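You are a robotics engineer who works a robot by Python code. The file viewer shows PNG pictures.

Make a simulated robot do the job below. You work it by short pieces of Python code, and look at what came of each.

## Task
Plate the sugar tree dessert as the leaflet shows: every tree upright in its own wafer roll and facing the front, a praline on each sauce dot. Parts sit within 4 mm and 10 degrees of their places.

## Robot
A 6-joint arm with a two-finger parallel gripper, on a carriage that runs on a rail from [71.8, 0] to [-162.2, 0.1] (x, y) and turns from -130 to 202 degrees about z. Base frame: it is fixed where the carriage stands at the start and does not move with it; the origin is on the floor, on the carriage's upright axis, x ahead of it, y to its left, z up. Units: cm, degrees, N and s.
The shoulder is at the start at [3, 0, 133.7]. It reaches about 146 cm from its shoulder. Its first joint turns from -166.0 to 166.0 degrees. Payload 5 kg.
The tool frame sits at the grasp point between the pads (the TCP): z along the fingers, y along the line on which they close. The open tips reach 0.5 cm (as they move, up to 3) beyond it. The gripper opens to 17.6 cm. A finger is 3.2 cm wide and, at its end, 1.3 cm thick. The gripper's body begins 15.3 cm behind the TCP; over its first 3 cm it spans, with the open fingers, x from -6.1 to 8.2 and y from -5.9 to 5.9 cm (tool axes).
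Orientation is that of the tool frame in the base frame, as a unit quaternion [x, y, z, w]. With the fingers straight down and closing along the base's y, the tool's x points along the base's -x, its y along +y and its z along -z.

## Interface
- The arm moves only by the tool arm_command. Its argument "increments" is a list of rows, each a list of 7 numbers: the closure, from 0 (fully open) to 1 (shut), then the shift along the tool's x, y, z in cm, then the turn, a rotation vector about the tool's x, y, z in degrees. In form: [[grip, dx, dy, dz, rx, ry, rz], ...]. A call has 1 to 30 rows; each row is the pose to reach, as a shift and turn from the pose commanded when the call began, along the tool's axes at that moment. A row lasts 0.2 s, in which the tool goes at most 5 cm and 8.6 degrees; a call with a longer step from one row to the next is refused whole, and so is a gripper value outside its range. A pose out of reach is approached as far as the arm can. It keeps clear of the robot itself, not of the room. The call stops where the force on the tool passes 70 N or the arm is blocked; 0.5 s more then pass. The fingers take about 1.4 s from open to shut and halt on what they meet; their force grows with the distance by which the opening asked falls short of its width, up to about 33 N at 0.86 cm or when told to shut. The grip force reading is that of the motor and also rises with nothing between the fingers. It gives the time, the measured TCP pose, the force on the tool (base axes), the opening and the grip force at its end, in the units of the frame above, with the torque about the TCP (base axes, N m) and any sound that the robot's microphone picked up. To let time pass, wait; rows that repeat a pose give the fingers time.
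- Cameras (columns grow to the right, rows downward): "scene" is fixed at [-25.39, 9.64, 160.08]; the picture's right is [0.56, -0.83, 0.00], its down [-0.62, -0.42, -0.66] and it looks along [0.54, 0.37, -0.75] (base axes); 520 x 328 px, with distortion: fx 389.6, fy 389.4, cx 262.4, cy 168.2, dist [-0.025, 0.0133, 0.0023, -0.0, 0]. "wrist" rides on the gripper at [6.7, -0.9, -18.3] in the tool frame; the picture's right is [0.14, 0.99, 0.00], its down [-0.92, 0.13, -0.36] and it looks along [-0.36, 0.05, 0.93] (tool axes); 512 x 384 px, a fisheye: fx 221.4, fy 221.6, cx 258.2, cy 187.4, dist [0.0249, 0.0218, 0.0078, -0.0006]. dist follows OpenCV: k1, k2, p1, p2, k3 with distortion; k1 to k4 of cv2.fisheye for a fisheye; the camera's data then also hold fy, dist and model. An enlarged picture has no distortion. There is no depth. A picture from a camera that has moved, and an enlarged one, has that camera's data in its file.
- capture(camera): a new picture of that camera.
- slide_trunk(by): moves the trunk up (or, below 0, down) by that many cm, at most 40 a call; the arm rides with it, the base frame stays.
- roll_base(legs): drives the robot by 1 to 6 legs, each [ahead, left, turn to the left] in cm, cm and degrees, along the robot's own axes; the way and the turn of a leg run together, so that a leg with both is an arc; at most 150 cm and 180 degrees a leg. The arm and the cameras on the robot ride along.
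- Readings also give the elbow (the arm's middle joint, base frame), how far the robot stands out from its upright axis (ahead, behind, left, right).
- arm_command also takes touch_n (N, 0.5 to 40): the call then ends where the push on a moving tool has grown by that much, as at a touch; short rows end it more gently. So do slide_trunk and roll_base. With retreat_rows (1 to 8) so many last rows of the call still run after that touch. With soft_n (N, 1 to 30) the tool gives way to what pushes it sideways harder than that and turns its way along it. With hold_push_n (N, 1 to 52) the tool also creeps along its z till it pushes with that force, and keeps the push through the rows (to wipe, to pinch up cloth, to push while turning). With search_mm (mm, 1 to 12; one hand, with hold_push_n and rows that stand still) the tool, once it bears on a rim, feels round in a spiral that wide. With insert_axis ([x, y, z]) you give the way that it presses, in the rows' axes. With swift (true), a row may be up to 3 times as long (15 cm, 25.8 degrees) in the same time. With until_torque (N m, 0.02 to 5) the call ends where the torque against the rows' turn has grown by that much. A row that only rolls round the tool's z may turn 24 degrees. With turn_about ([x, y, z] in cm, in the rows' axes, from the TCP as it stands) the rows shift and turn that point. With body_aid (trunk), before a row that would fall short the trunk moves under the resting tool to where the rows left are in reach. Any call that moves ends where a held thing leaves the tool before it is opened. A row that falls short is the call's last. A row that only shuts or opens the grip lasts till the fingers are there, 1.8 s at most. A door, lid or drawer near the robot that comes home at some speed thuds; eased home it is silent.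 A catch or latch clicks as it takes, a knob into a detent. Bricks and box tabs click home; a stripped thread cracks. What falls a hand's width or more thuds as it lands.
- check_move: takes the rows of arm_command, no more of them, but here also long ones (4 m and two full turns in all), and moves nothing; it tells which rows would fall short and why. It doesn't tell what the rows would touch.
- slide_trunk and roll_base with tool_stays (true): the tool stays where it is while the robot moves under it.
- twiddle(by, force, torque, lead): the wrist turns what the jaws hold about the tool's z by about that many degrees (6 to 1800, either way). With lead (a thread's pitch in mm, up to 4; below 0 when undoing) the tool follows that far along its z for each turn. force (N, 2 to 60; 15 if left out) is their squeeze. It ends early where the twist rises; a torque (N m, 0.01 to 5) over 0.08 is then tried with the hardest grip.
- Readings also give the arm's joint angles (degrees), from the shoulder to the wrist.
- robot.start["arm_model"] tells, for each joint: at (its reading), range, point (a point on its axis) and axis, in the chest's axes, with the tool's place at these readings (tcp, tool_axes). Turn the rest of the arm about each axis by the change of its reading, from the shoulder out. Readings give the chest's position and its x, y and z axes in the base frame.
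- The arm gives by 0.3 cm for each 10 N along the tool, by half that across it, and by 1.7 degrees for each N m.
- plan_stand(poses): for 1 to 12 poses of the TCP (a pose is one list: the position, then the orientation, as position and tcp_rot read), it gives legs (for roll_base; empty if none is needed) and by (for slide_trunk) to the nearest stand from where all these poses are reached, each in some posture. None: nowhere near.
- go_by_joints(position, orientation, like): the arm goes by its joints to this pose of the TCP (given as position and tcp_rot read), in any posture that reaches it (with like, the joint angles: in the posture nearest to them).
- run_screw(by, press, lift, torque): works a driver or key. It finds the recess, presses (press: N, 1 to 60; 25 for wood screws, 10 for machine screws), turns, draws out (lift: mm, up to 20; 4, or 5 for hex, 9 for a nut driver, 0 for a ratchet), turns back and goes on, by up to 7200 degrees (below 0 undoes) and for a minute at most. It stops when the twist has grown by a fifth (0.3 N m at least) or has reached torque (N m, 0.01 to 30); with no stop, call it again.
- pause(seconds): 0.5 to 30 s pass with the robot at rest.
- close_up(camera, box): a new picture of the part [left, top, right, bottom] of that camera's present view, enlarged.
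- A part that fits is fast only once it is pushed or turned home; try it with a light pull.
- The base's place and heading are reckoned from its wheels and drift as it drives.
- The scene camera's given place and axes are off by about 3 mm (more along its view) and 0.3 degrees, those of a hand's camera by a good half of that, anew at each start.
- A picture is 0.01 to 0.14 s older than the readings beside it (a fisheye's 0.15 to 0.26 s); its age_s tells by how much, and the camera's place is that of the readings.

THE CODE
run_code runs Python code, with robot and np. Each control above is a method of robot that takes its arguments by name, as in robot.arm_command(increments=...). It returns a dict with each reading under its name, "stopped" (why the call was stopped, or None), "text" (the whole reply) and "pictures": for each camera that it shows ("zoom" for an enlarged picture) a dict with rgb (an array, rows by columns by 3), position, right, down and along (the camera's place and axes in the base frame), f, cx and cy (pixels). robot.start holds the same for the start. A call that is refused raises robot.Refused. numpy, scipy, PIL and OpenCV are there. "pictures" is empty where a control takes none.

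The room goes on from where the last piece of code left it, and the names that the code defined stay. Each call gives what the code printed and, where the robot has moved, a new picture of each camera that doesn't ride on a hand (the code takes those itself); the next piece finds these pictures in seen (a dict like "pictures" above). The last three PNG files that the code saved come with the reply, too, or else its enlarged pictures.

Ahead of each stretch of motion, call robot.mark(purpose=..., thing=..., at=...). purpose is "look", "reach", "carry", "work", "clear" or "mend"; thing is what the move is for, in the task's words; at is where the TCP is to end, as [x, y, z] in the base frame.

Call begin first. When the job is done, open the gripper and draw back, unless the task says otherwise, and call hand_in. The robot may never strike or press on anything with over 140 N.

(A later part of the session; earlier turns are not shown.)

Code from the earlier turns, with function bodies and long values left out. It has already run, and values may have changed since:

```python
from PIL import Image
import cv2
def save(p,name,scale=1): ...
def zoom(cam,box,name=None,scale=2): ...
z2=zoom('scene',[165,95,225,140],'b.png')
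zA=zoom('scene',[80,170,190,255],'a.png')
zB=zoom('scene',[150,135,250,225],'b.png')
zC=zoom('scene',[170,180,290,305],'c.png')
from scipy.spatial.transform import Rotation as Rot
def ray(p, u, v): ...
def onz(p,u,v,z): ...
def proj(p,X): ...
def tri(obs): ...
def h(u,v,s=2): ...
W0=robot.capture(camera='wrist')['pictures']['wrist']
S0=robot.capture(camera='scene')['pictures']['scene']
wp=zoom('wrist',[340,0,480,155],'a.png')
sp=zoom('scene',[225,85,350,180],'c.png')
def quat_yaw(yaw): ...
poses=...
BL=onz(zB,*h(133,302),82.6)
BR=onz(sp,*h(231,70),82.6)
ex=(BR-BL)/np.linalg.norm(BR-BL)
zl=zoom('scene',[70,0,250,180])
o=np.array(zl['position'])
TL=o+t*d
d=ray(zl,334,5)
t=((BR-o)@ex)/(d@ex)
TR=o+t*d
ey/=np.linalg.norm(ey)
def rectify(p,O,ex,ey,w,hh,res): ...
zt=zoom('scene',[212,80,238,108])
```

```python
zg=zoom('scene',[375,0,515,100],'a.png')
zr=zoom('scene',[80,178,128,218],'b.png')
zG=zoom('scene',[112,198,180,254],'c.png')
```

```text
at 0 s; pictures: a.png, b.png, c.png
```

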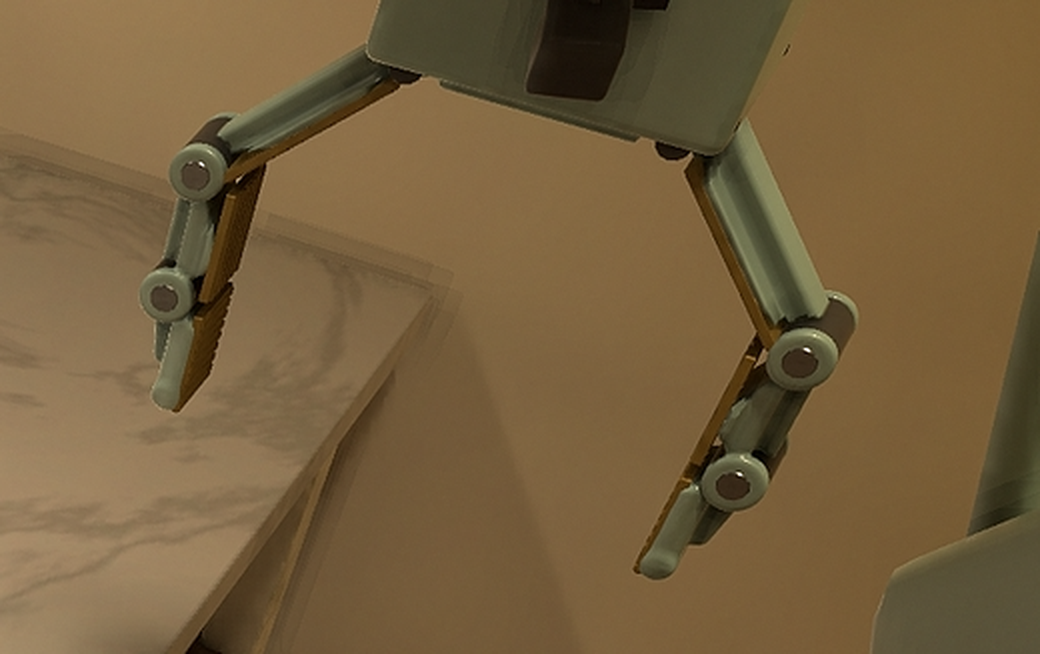

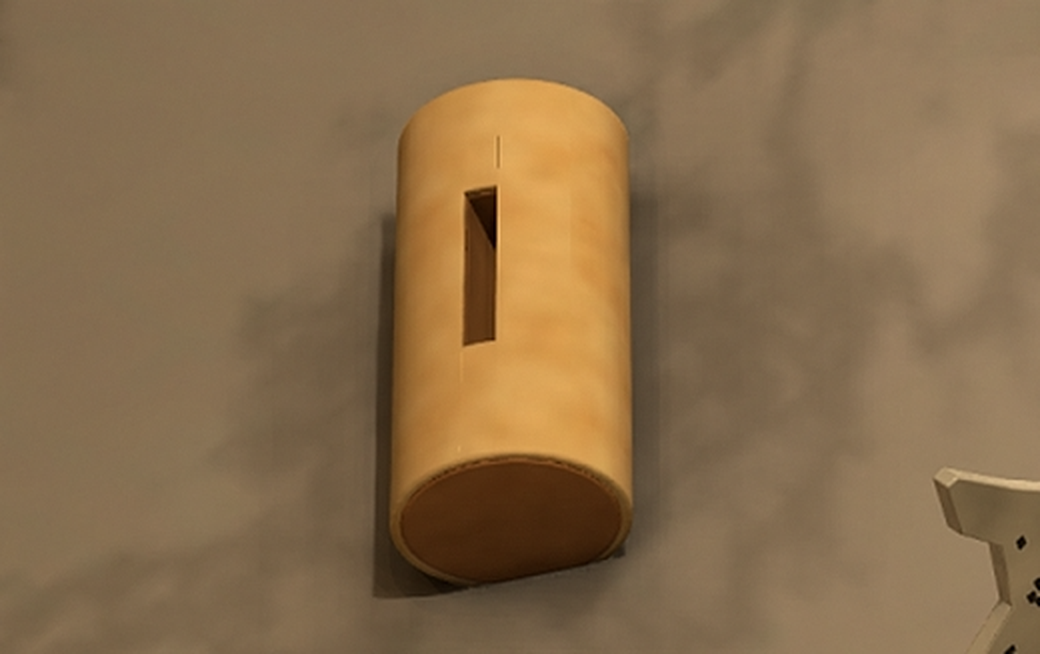

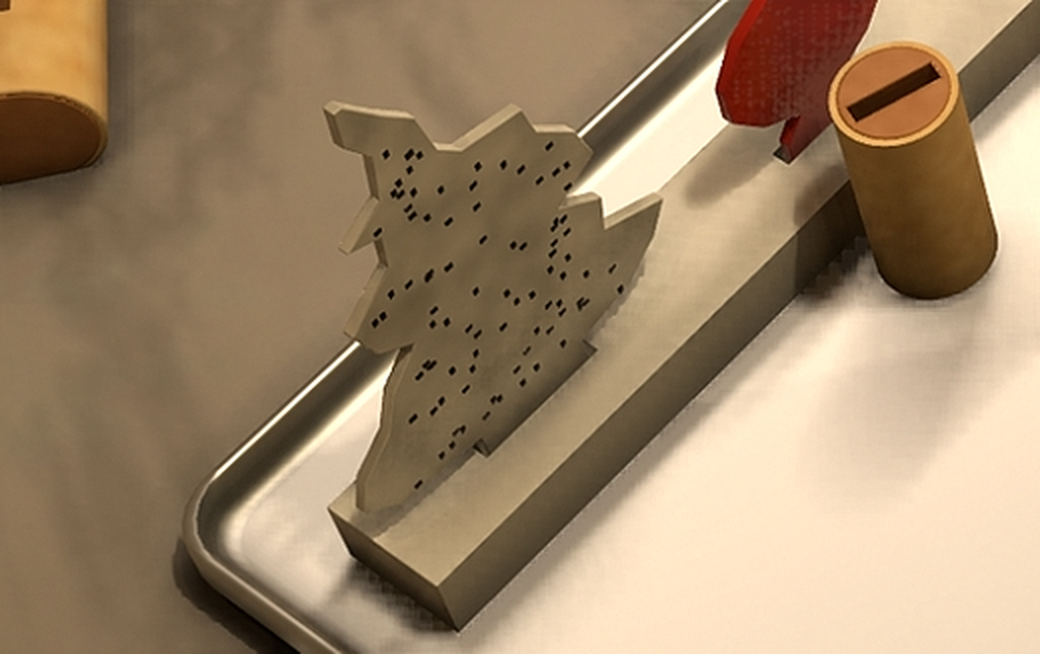

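```python
def onplane(p,u,v,P0,n):
    d=ray(p,u,v); o=np.array(p['position']); n=np.array(n,float)
    return o+d*((np.array(P0)-o)@n)/(d@n)
T0=np.array([64.8,21.7,104.08])
for n,q in [('Lmid',(196,173)),('Ldist',(164,296)),('Ltip',(172,408)),('Rmid',(800,361)),('Rdist',(733,485)),('Rtip',(640,573)),('Rtipc',(655,562)),('Ltipc',(165,396)),('Rbase',(725,140)),('Lbase',(385,62))]:
    print(n,onplane(zg,*h(*q),T0+[-1.7,0,0],[1,0,0])-T0)
SZ={}
for n,b in dict(grey=[112,198,180,254],red=[150,183,200,228],green=[170,160,225,208],orange=[182,135,232,175],pral=[228,180,280,230],barR=[205,218,262,268],barL=[178,250,235,300],lying=[80,178,128,218],smear=[245,105,300,160]).items():
    SZ[n]=zoom('scene',b)
zz=zoom('scene',[115,145,230,255])
Image.fromarray(rectify(zz,np.array([-8,57.2,82.]),np.array([1.,0,0]),np.array([0,0,1.]),34,15,0.025)).save('a.png')
save(SZ['green'],'b.png',2); save(SZ['orange'],'c.png',2)
```

```text
Lmid [-1.7  10.    9.08]
Ldist [-1.7   9.92  4.07]
Ltip [-1.7   8.43 -0.33]
Rmid [ -1.7  -11.36   8.88]
Rdist [ -1.7  -11.23   3.87]
Rtip [-1.7  -9.73 -0.58]
Rtipc [ -1.7  -10.03   0.04]
Ltipc [-1.7   8.83  0.07]
Rbase [-1.7  -6.33 15.25]
Lbase [-1.7   4.75 14.76]
at 0 s; pictures: a.png, b.png, c.png
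```

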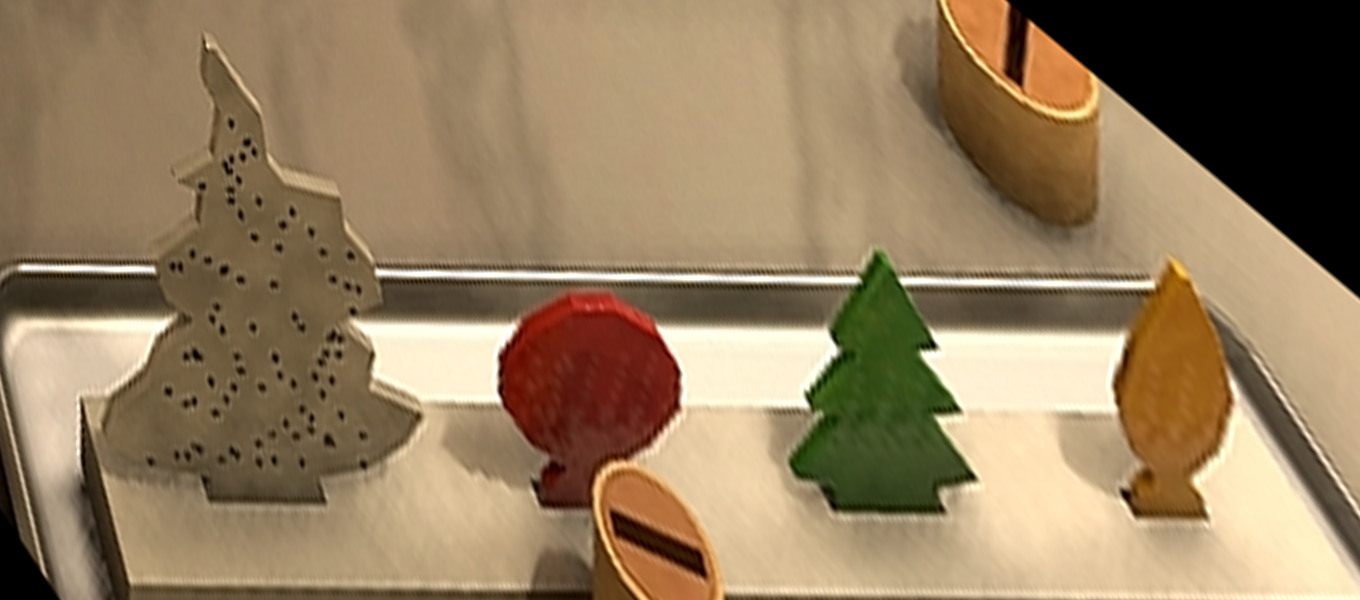

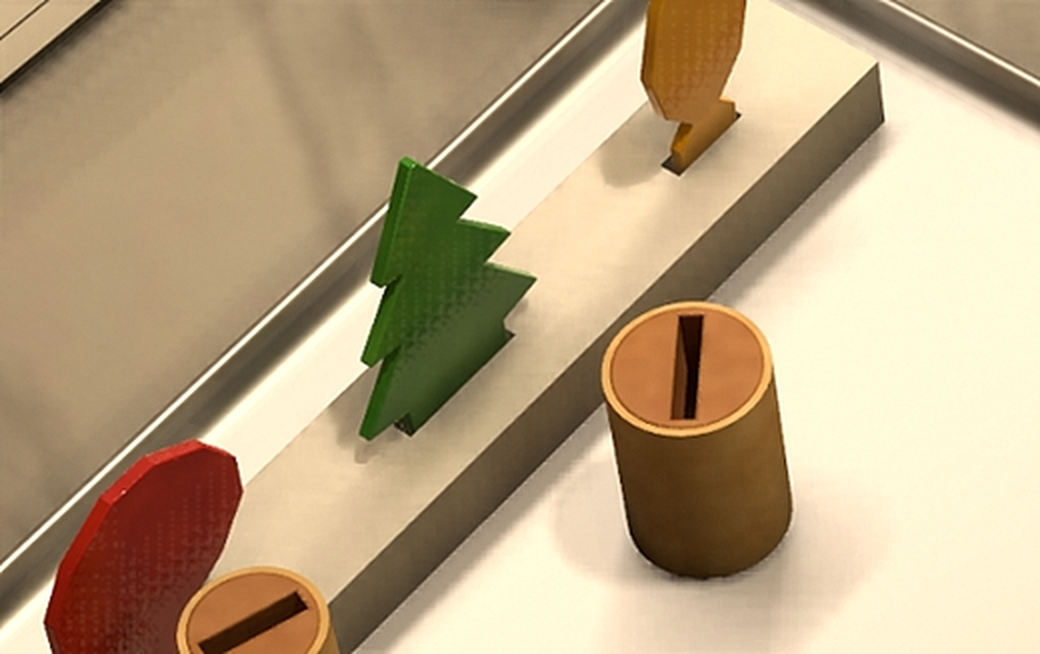

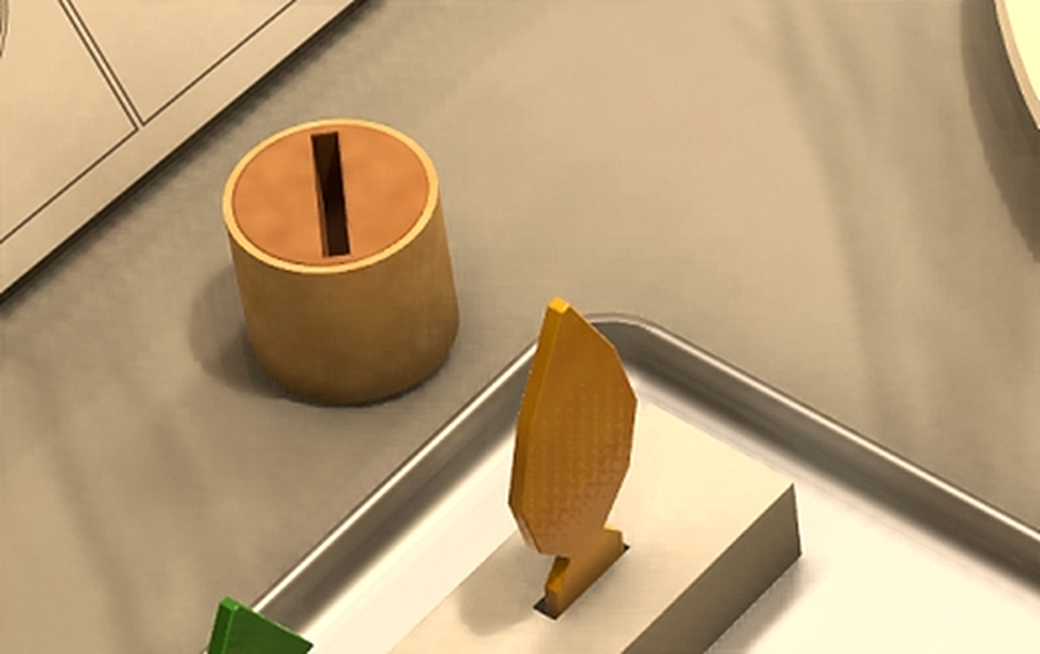

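```python
robot.mark(purpose='reach',thing='lying wafer roll',at=[23,49.5,104])
r=robot.roll_base(legs=[[44.7,-70.2,115]])
print(r['text'])
W1=robot.capture(camera='wrist')['pictures']['wrist']
save(W1,'a.png',2)
```

```text
t: 7.5
position: [52.6, 65.55, 104.07]
tcp_rot: [-0.461, 0.887, 0.0, -0.001]
contact_force: [0.6, -0.4, -0.1]
ft_torque: [0.02, -0.01, -0.04]
width: 17.62
finger_force: 0.0
joint angles: [-19.3, 40.5, 0.0, 120.1, 0.0, 19.4, 19.2]
elbow: [47.01, 46.35, 180.22]
trunk travel left (down, up): [-30.4, 4.6]
robot x, y, heading: [33.07, 0.13, 54.9]
stands out: [71.4, 136.2, 186.5, 58.3]
chest position: [32.96, 0.05, 133.75]
chest axes: [[0.5738, 0.819, 0.0], [-0.819, 0.5738, 0.0], [0.0, 0.0, 1.0]]
stops so far: 1
stopped in leg 1: the robot was blocked (the scanner: something stands in an arm's way); the commanded pose is now the measured one
at 7 s; pictures: scene, a.png
```

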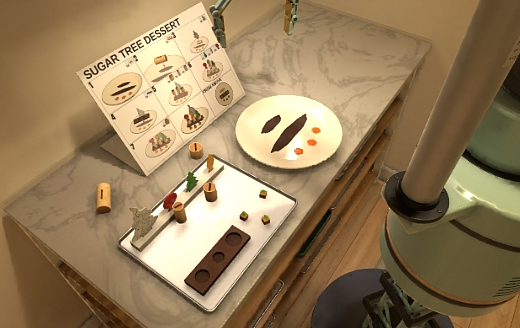

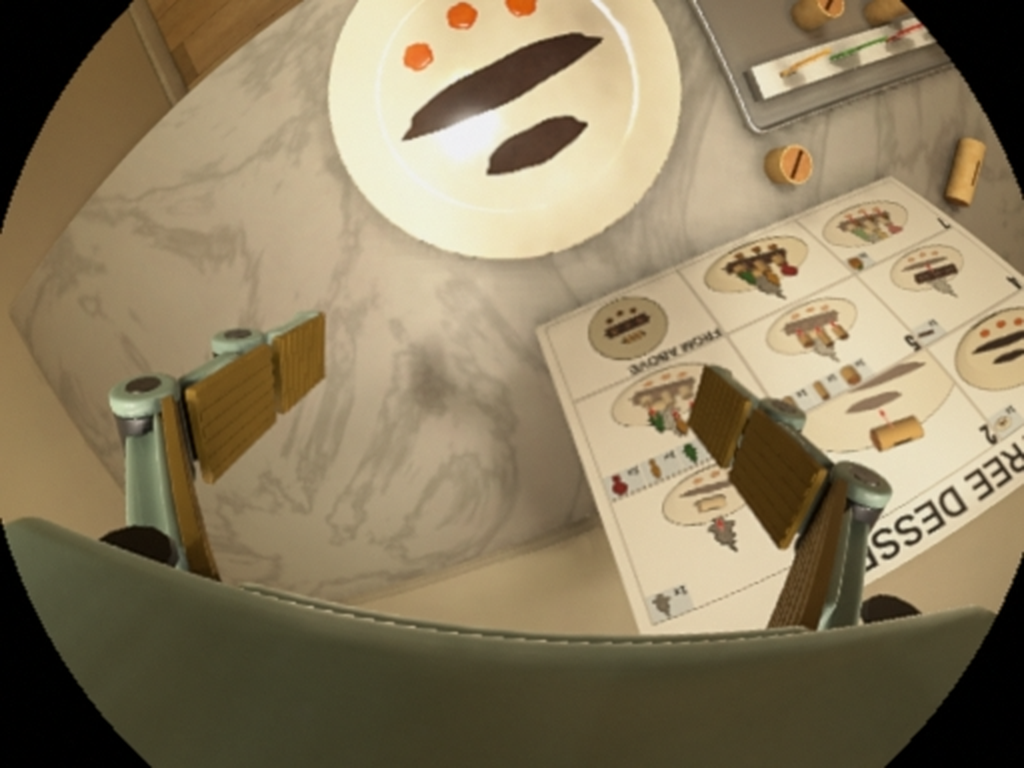

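```python
sp2=zoom('scene',[225,85,350,180],'a.png')
print('leaf corner now',onz(sp2,*h(231,70),82.6))
SZ['plate']=zoom('scene',[250,105,330,162],'b.png')
S1=seen['scene']
d=np.abs(S1['rgb'].astype(int)-S0['rgb'].astype(int)).sum(2)
Image.fromarray(np.clip(d,0,255).astype(np.uint8)).resize((1040,656)).save('c.png')
w1p=zoom('wrist',[195,0,315,100])
print({k:v for k,v in w1p.items() if k!='rgb'})
```

```text
leaf corner now [52.73 69.11 82.6 ]
{'position': array([ 49.45,  59.4 , 122.6 ]), 'right': array([-0.89,  0.45,  0.  ]), 'down': array([0.42, 0.83, 0.36]), 'along': array([ 0.16,  0.32, -0.93]), 'f': 722.7, 'cx': 270.3, 'cy': 806.0, 'age_s': 0.181}
at 7 s; pictures: a.png, b.png, c.png
```

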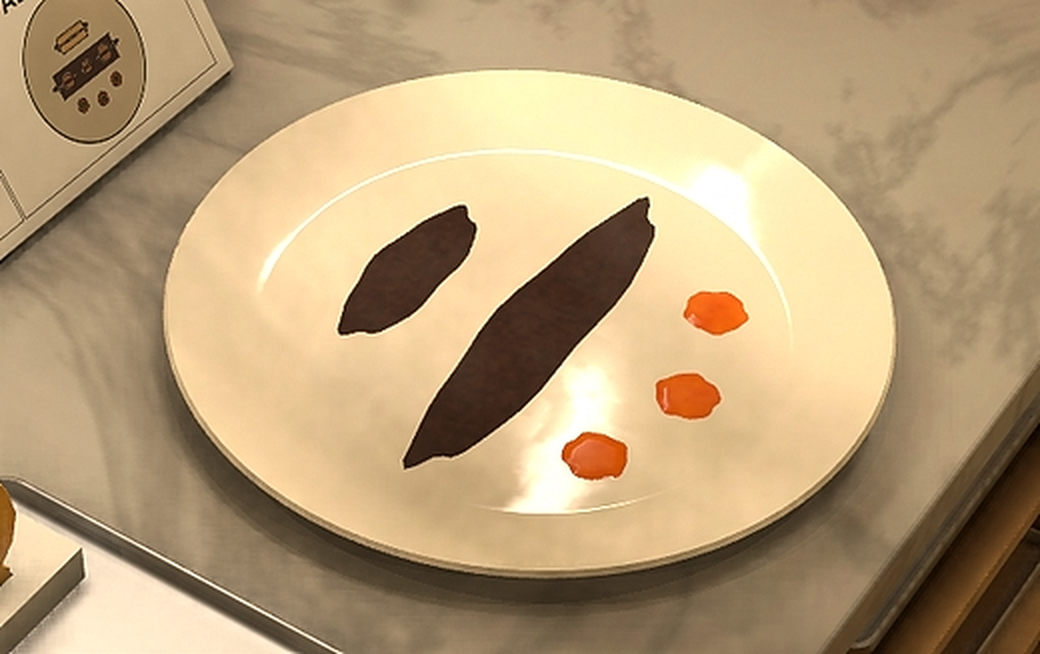

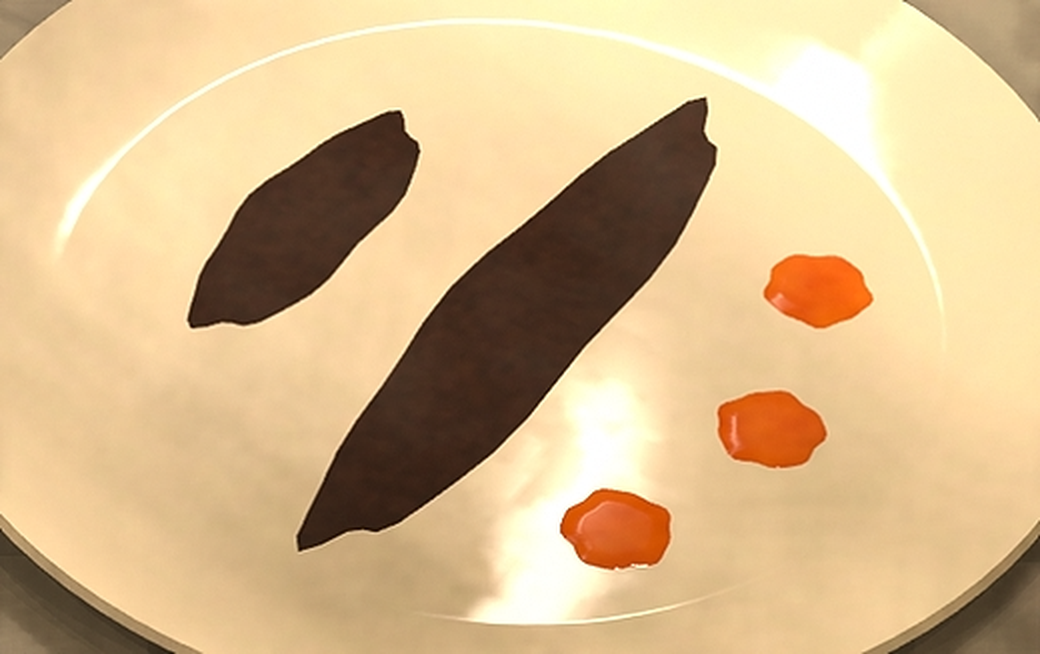

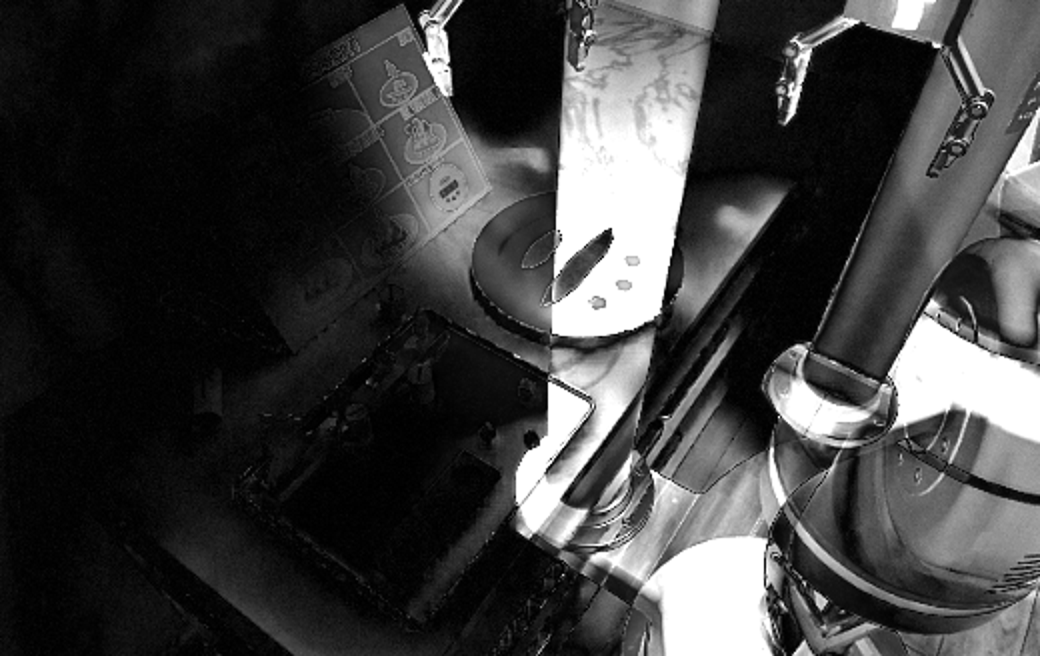

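```python
robot.mark(purpose='reach',thing='lying wafer roll',at=[52.6,65.5,104])
r=robot.roll_base(legs=[[3.4,-38.6,60]],tool_stays=True)
print(r['text'])
W2=robot.capture(camera='wrist')['pictures']['wrist']
save(W2,'a.png',2)
```

```text
t: 16.4
position: [52.01, 65.48, 103.86]
tcp_rot: [-0.461, 0.887, -0.002, 0.0]
contact_force: [0.6, 0.0, 0.0]
ft_torque: [-0.09, -0.05, 0.0]
width: 17.62
finger_force: 0.0
joint angles: [10.5, 40.3, 0.0, 120.8, 0.0, 19.0, 49.6]
elbow: [56.76, 46.55, 180.37]
trunk travel left (down, up): [-30.4, 4.6]
robot x, y, heading: [69.83, -0.05, 114.9]
stands out: [119.7, 24.7, 236.6, 28.6]
chest position: [69.46, -0.07, 133.66]
chest axes: [[-0.4215, 0.9068, -0.0004], [-0.9068, -0.4215, 0.0], [-0.0002, 0.0003, 1.0]]
stops so far: 1
at 16 s; pictures: scene, a.png
```

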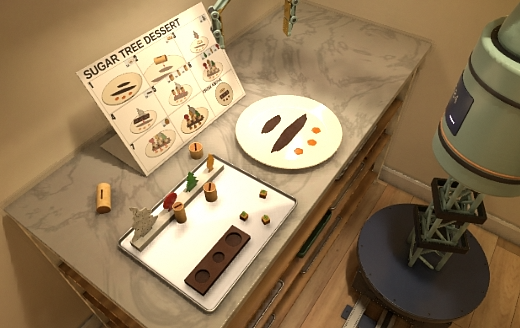

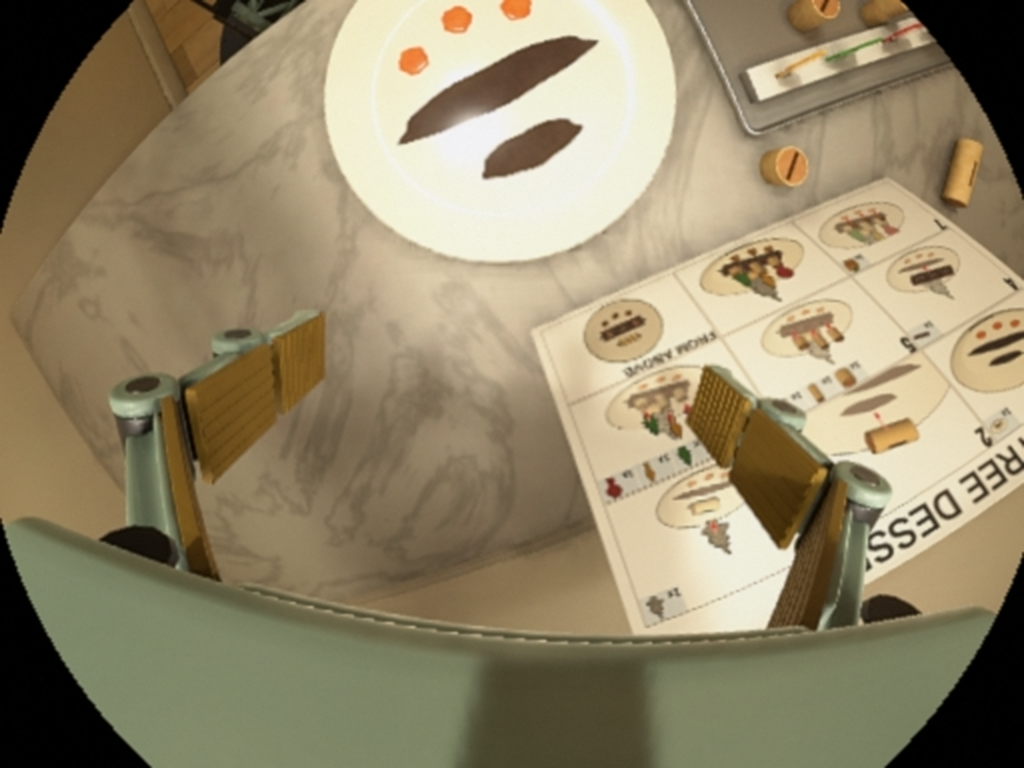

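```python
ST=dict(r)
def cur():
    return np.array(ST['position'],float),Rot.from_quat(ST['tcp_rot'])
def yaw_of(R):
    y=R.as_matrix()[:,1]; return np.degrees(np.arctan2(-y[0],y[1]))
GRIP=0.0
def mkrows(wps,grip=None,vmax=4.2,wmax=7.5,blend=0.0,gspan=(0,1),nmin=2):
    # wps: list of (pos, R or yaw); smooth path from the measured pose
    p0,R0=cur()
    P=[p0]+[np.array(w[0],float) for w in wps]
    Rs=[R0]+[w[1] if isinstance(w[1],Rot) else quat_yaw(w[1]) for w in wps]
    RV=[(R0.inv()*R).as_rotvec(degrees=True) for R in Rs]
    Q=np.array([np.r_[p,v] for p,v in zip(P,RV)])
    def cost(A): 
        d=np.diff(A,axis=0); return np.maximum(np.linalg.norm(d[:,:3],axis=1)/vmax,np.linalg.norm(d[:,3:],axis=1)/wmax)
    pts=[Q[0]]
    for i in range(1,len(Q)-1):
        if blend>0:
            la=np.linalg.norm(Q[i,:3]-Q[i-1,:3]); lb=np.linalg.norm(Q[i+1,:3]-Q[i,:3])
            a=Q[i]+(Q[i-1]-Q[i])*min(0.5,blend/max(la,1e-6)); b=Q[i]+(Q[i+1]-Q[i])*min(0.5,blend/max(lb,1e-6))
            for t in np.linspace(0,1,12): pts.append((1-t)**2*a+2*t*(1-t)*Q[i]+t*t*b)
        else: pts.append(Q[i])
    pts.append(Q[-1]); pts=np.array(pts)
    s=np.r_[0,np.cumsum(cost(pts)+1e-9)]; L=s[-1]
    n=max(nmin,int(np.ceil(L))+2)
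    w=np.ones(n); 
    if n>=5: w[0]=w[-1]=0.33; w[1]=w[-2]=0.7
    elif n>=3: w[0]=w[-1]=0.55
    u=np.cumsum(w)/w.sum()
    g1=GRIP if grip is None else grip
    rows=[]
    for k,uu in enumerate(u):
        q=np.array([np.interp(uu*L,s,pts[:,j]) for j in range(6)])
        f=np.clip(((k+1)/n-gspan[0])/max(gspan[1]-gspan[0],1e-6),0,1)
        rows.append([float(GRIP+(g1-GRIP)*f)]+[float(x) for x in R0.inv().apply(q[:3]-p0)]+[float(x) for x in q[3:]])
    return rows
def show(r):
    R=Rot.from_quat(r['tcp_rot']); z=R.as_matrix()[:,2]
    print('t',r['t'],'pos',r['position'],'yaw %.2f'%yaw_of(R),'tilt',np.degrees(z[:2]),'F',r['contact_force'],'T',r['ft_torque'],'w',r['width'],'gf',r['finger_force'],'j',r['joint angles'],'trunk',r['trunk travel left (down, up)'],'stopped',r['stopped'])
    for l in r['text'].split('\n'):
        if l.split(':')[0] not in ('t','position','tcp_rot','contact_force','ft_torque','width','finger_force','joint angles','elbow','trunk travel left (down, up)','robot x, y, heading','stands out','chest position','chest axes','stops so far'): print('  >',l)
def run(rows,**kw):
    global ST,GRIP
    r=robot.arm_command(increments=rows,**kw); ST=dict(r); GRIP=rows[-1][0]; show(r); return r
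def go(wps,grip=None,kw={},**k):
    return run(mkrows(wps,grip,**k),**kw)
def wzoom(X,half,name=None,cam='wrist',scale=2):
    base=robot.capture(camera=cam)['pictures'][cam]
    u,v=proj(base,X)[0]
    asp=1.0 if cam=='wrist' else 328/520
    z=zoom(cam,[u-half,v-half*asp,u+half,v+half*asp],name,scale)
    z['tcp']=cur()
    return z
V={}
V['p2_plate']=zoom('wrist',[195,0,305,100],'a.png'); V['p2_plate']['tcp']=cur()
V['p2_leaf']=wzoom([46,72,86],45)
V['p2_rack']=wzoom([23,60,85],35)
robot.mark(purpose='reach',thing='lying wafer roll',at=[20,62,103])
r=go([([20,62,103],52)],grip=0.68)
W3=robot.capture(camera='wrist')['pictures']['wrist']; W3['tcp']=cur()
save(W3,'b.png',2)
```

```text
t 18.8 pos [19.96, 62.0, 103.04] yaw 51.80 tilt [0.36 0.05] F [0.3, 0.4, -0.1] T [0.07, -0.05, 0.0] w 5.67 gf 0.1 j [-14.4, 46.3, 0.0, 105.0, -0.7, 28.9, 78.2] trunk [-30.4, 4.6] stopped None
  > joints allow a turn about the tool's z of: [90.0, -250.0]
at 19 s; pictures: scene, a.png, b.png
```

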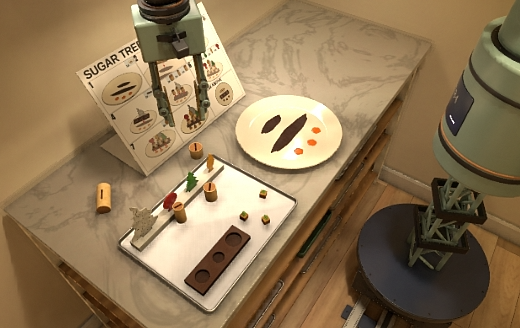

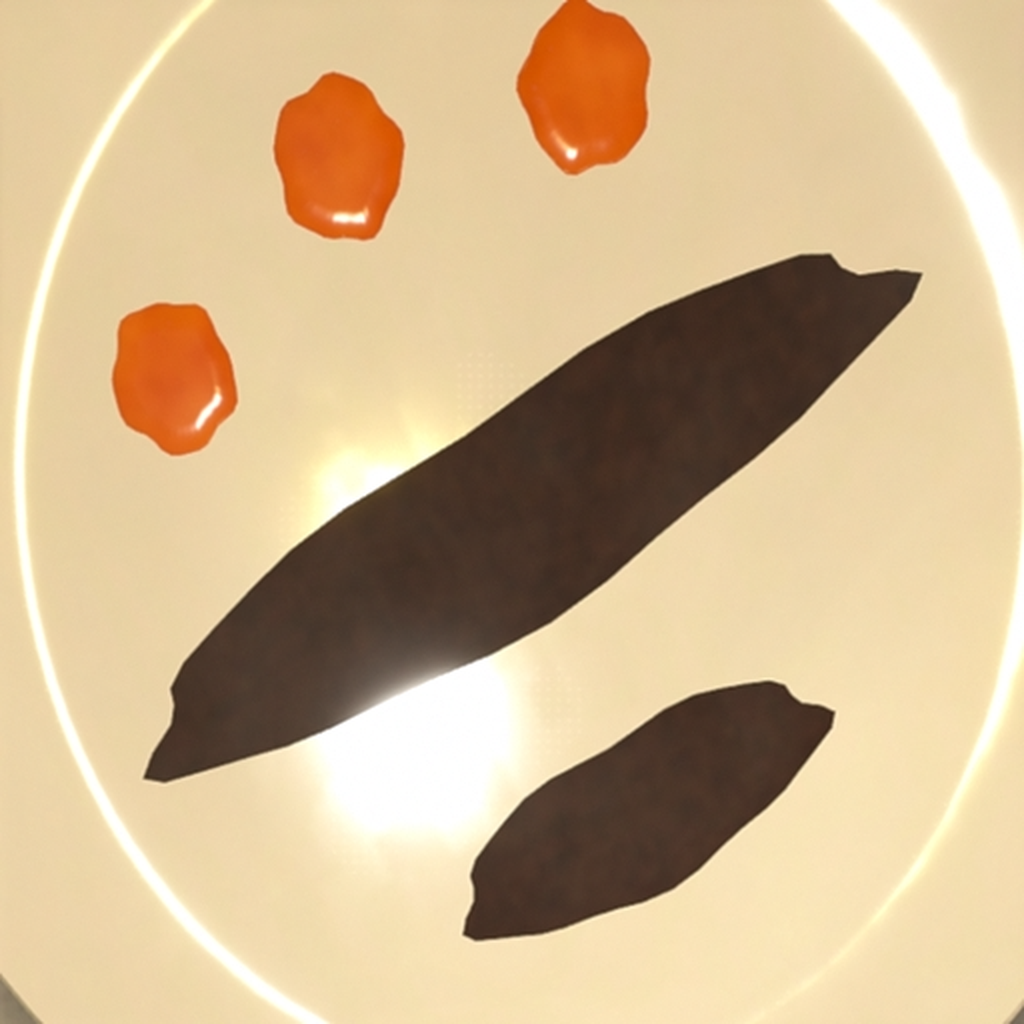

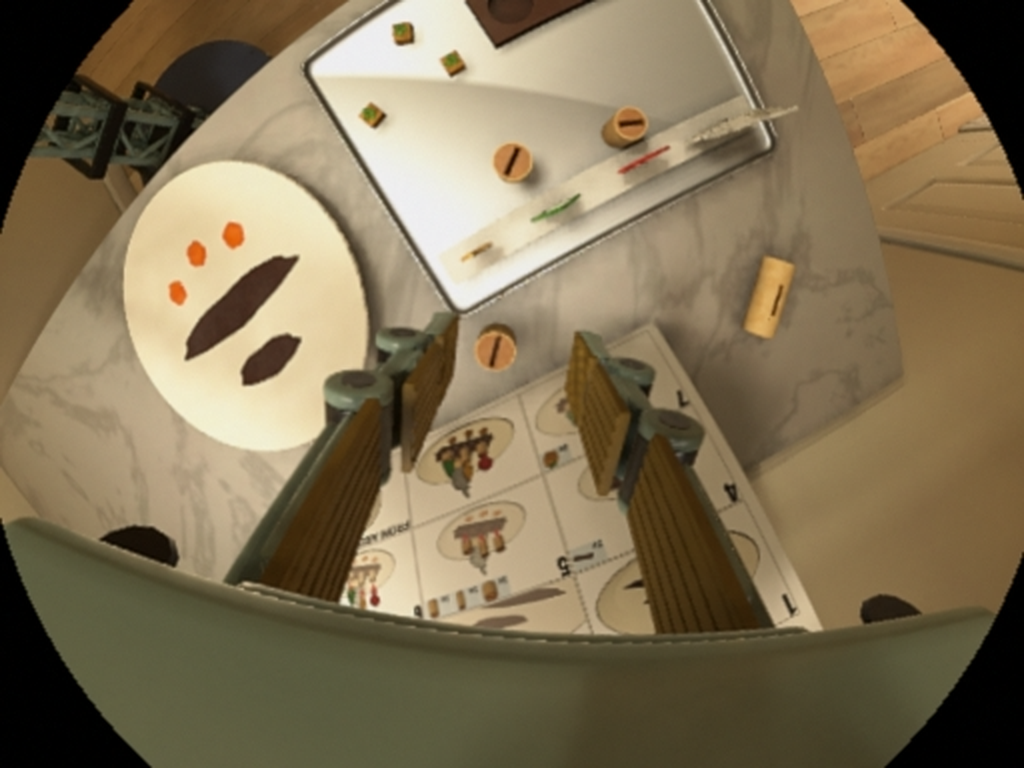

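```python
V['p3_plate']=wzoom([45.5,48.5,83.3],42,'a.png')
V['p3_rackR']=wzoom([19,56,85],36,'b.png')
V['p3_rackL']=wzoom([1.5,56,86],45,'c.png')
V['p3_lying']=wzoom([0,73.7,84],26)
V['p3_fat']=wzoom([24.5,65.1,85],20)
V['p3_pral']=wzoom([17,42,84],45)
V['p3_leaf']=wzoom([11.2,70.7,82.6],25)
V['p3_fing']=wzoom(np.array(ST['position'])+[0,0,0],75)
V['p3_sfing']=wzoom(np.array(ST['position'])+[0,0,3],55,cam='scene')
SZ['pral2']=zoom('scene',[228,180,290,230])
for k,q in V.items(): print(k,q['f'],q['cx'],q['cy'])
```

```text
Traceback (most recent call last):
  File "code15", line 6, in <module>
    V['p3_pral']=wzoom([17,42,84],45)
                 ~~~~~^^^^^^^^^^^^^^^
  File "code14", line 51, in wzoom
    z=zoom(cam,[u-half,v-half*asp,u+half,v+half*asp],name,scale)
  File "code2", line 2, in zoom
    r=robot.close_up(camera=cam,box=list(box))
Refused: -9.718804096072319 is not a number from 0 to 384
at 19 s; pictures: a.png, b.png, c.png
```

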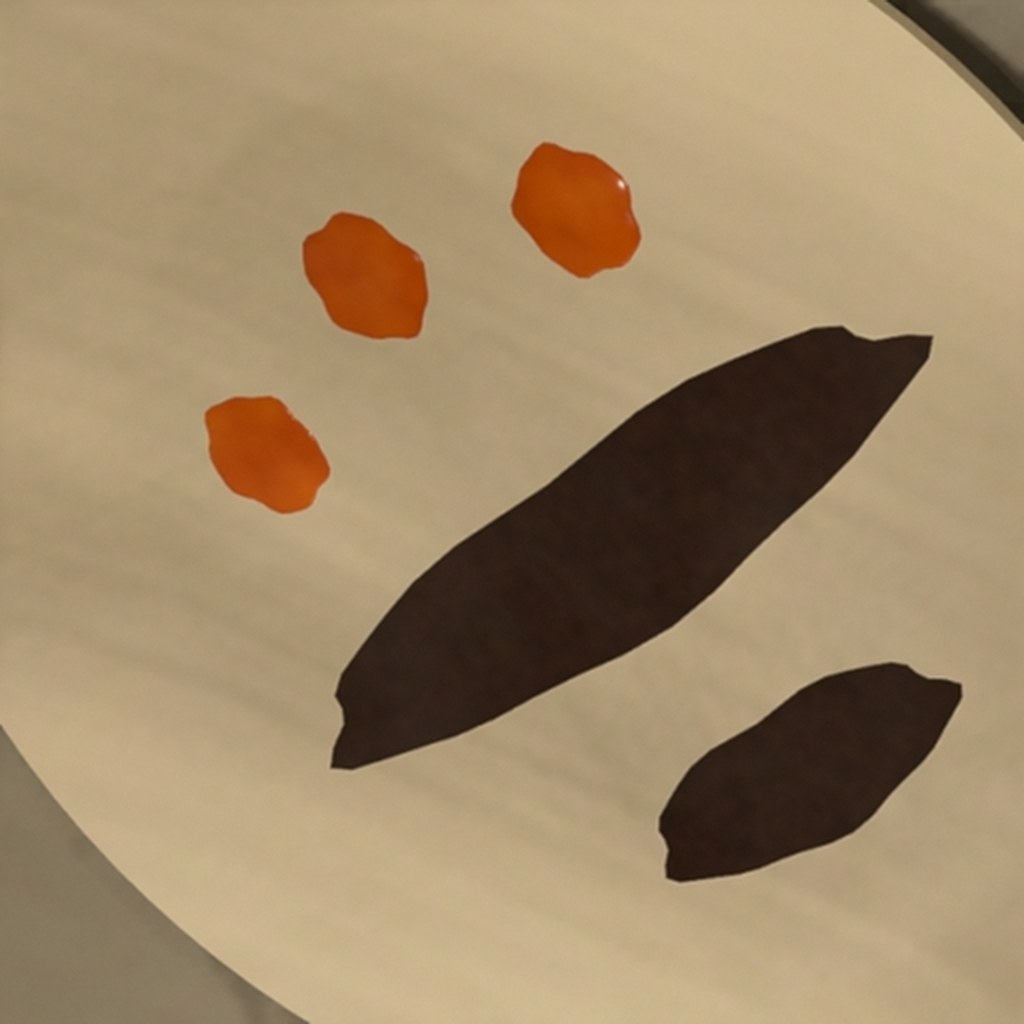

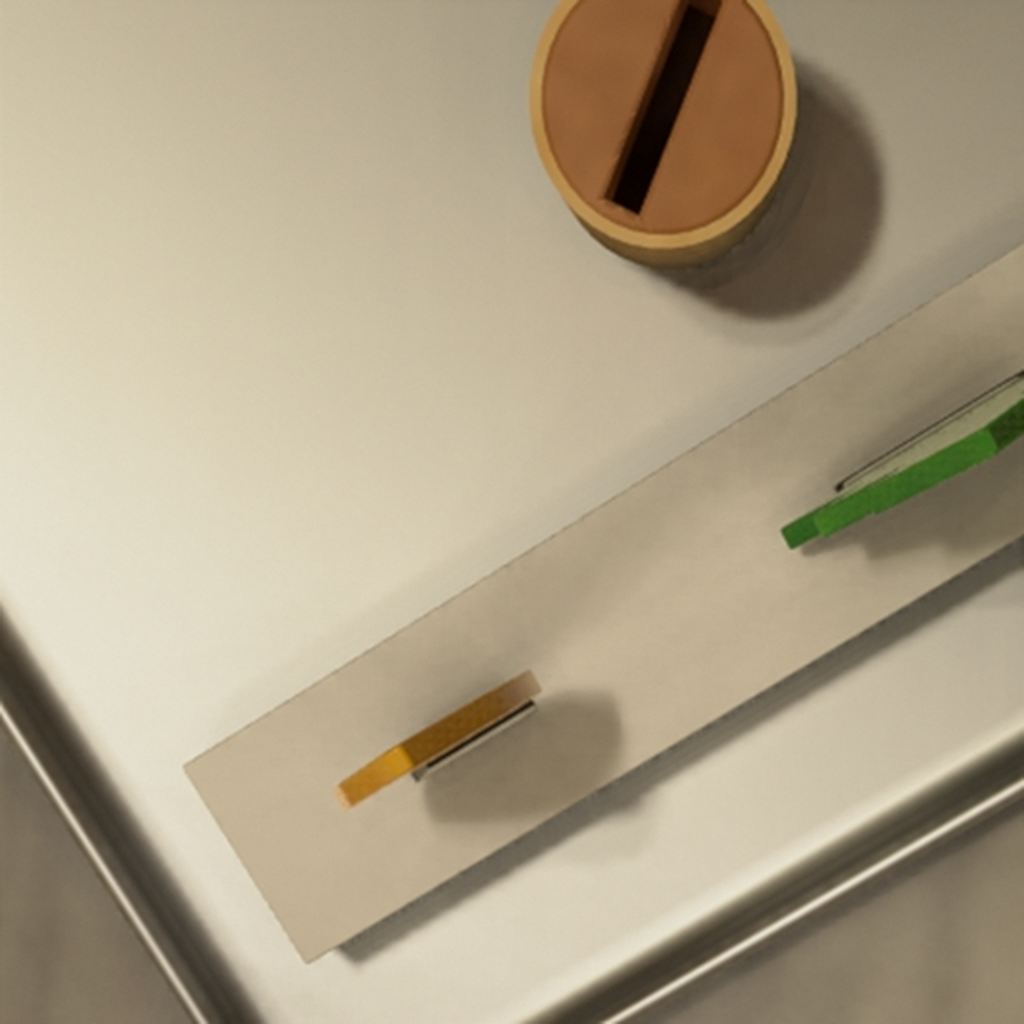

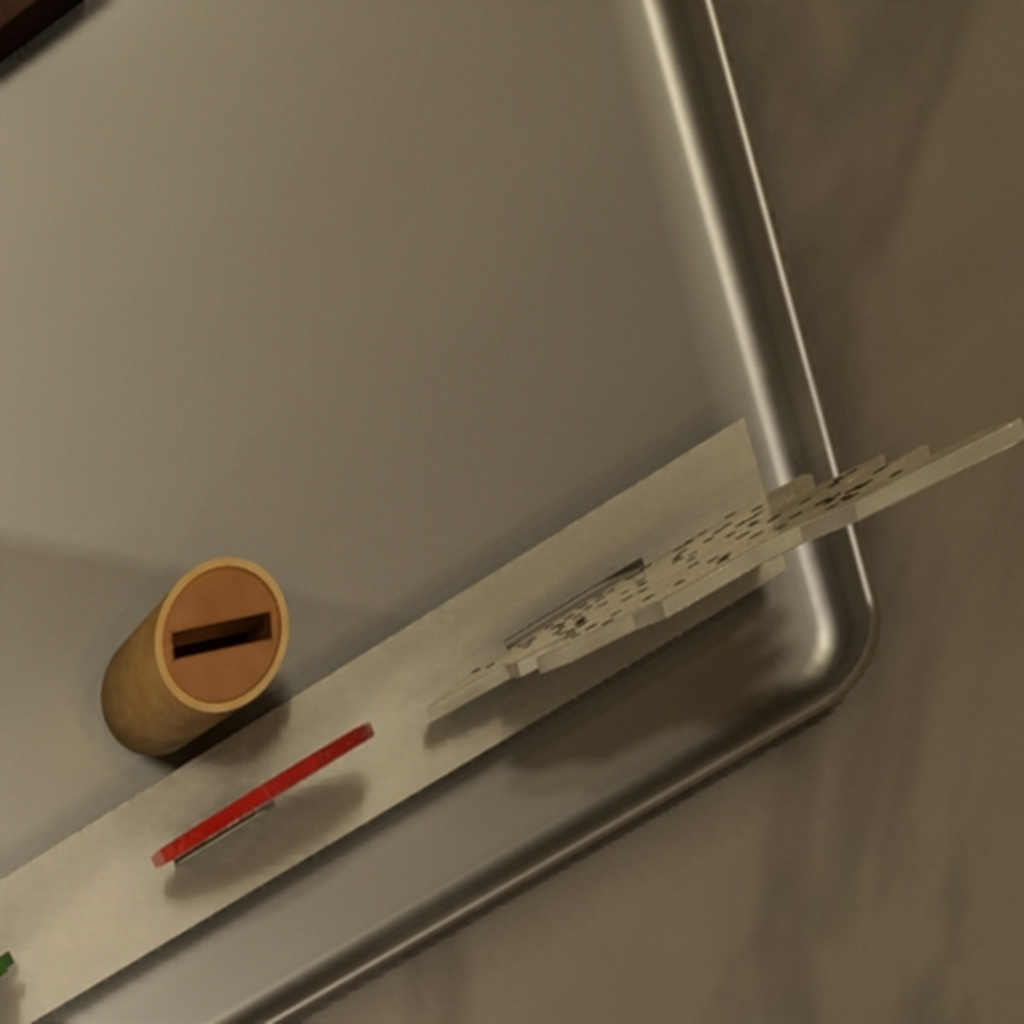

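```python
save(V['p3_lying'],'a.png',2); save(V['p3_fing'],'b.png',2); save(V['p3_sfing'],'c.png',2)
```

```text
Traceback (most recent call last):
  File "code16", line 1, in <module>
    save(V['p3_lying'],'a.png',2); save(V['p3_fing'],'b.png',2); save(V['p3_sfing'],'c.png',2)
                                        ~^^^^^^^^^^^
KeyError: 'p3_fing'
at 19 s; pictures: a.png
```

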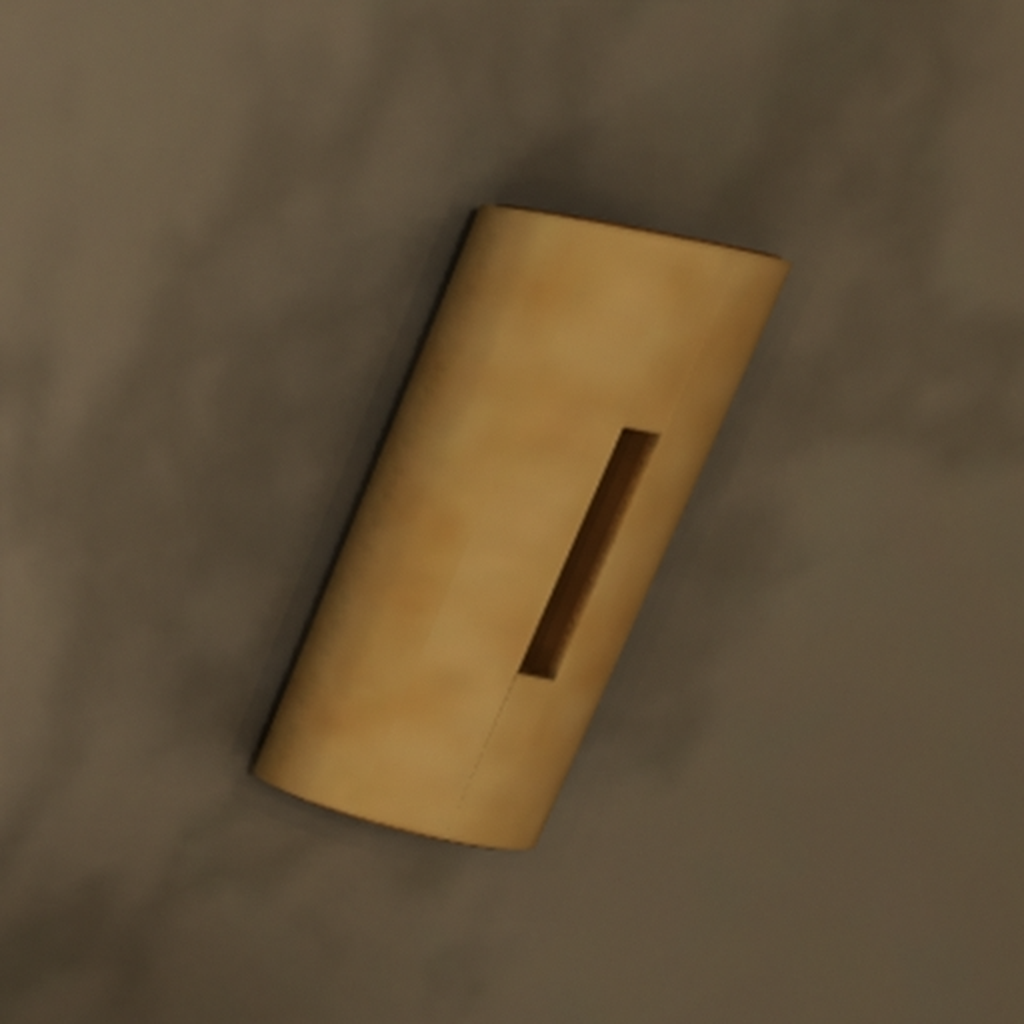

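```python
def wzoom(X,half,name=None,cam='wrist',scale=2):
    base=robot.capture(camera=cam)['pictures'][cam]
    u,v=proj(base,X)[0]
    H,Wd=base['rgb'].shape[:2]
    asp=1.0 if cam=='wrist' else 328/520
    u=float(np.clip(u,half,Wd-half)); v=float(np.clip(v,half*asp+1e-6,H-half*asp-1e-6))
    z=zoom(cam,[u-half,v-half*asp,u+half,v+half*asp],name,scale)
    z['tcp']=cur()
    return z
V['p3_pral']=wzoom([17,42,84],45,'a.png')
V['p3_leaf']=wzoom([11.2,70.7,82.6],25)
V['p3_fing']=wzoom(np.array(ST['position'])+[0,0,0],75,'b.png')
V['p3_sfing']=wzoom(np.array(ST['position'])+[0,0,3],60,'c.png',cam='scene')
V['p3_med']=wzoom([14.5,52,87],20)
V['p3_thin']=wzoom([3,52.5,88],20)
SZ['pral2']=zoom('scene',[228,180,290,230])
for k,q in V.items(): print(k,q['f'],q['cx'],q['cy'])
```

```text
p2_plate 737.5 292.9 817.3
p2_leaf 1149.8 -16.5 391.1
p2_rack 793.8 -388.8 924.0
p3_plate 834.9 919.2 416.6
p3_rackR 1368.3 344.2 760.3
p3_rackL 754.2 -110.7 803.9
p3_lying 1512.0 -712.3 562.7
p3_fat 1910.0 368.7 371.8
p3_pral 756.6 465.1 865.3
p3_leaf 1910.0 -338.2 499.8
p3_fing 700.0 253.7 267.9
p3_sfing 1666.8 612.6 460.7
p3_med 1910.0 268.4 1323.2
p3_thin 1641.9 -358.6 1558.3
at 19 s; pictures: a.png, b.png, c.png
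```

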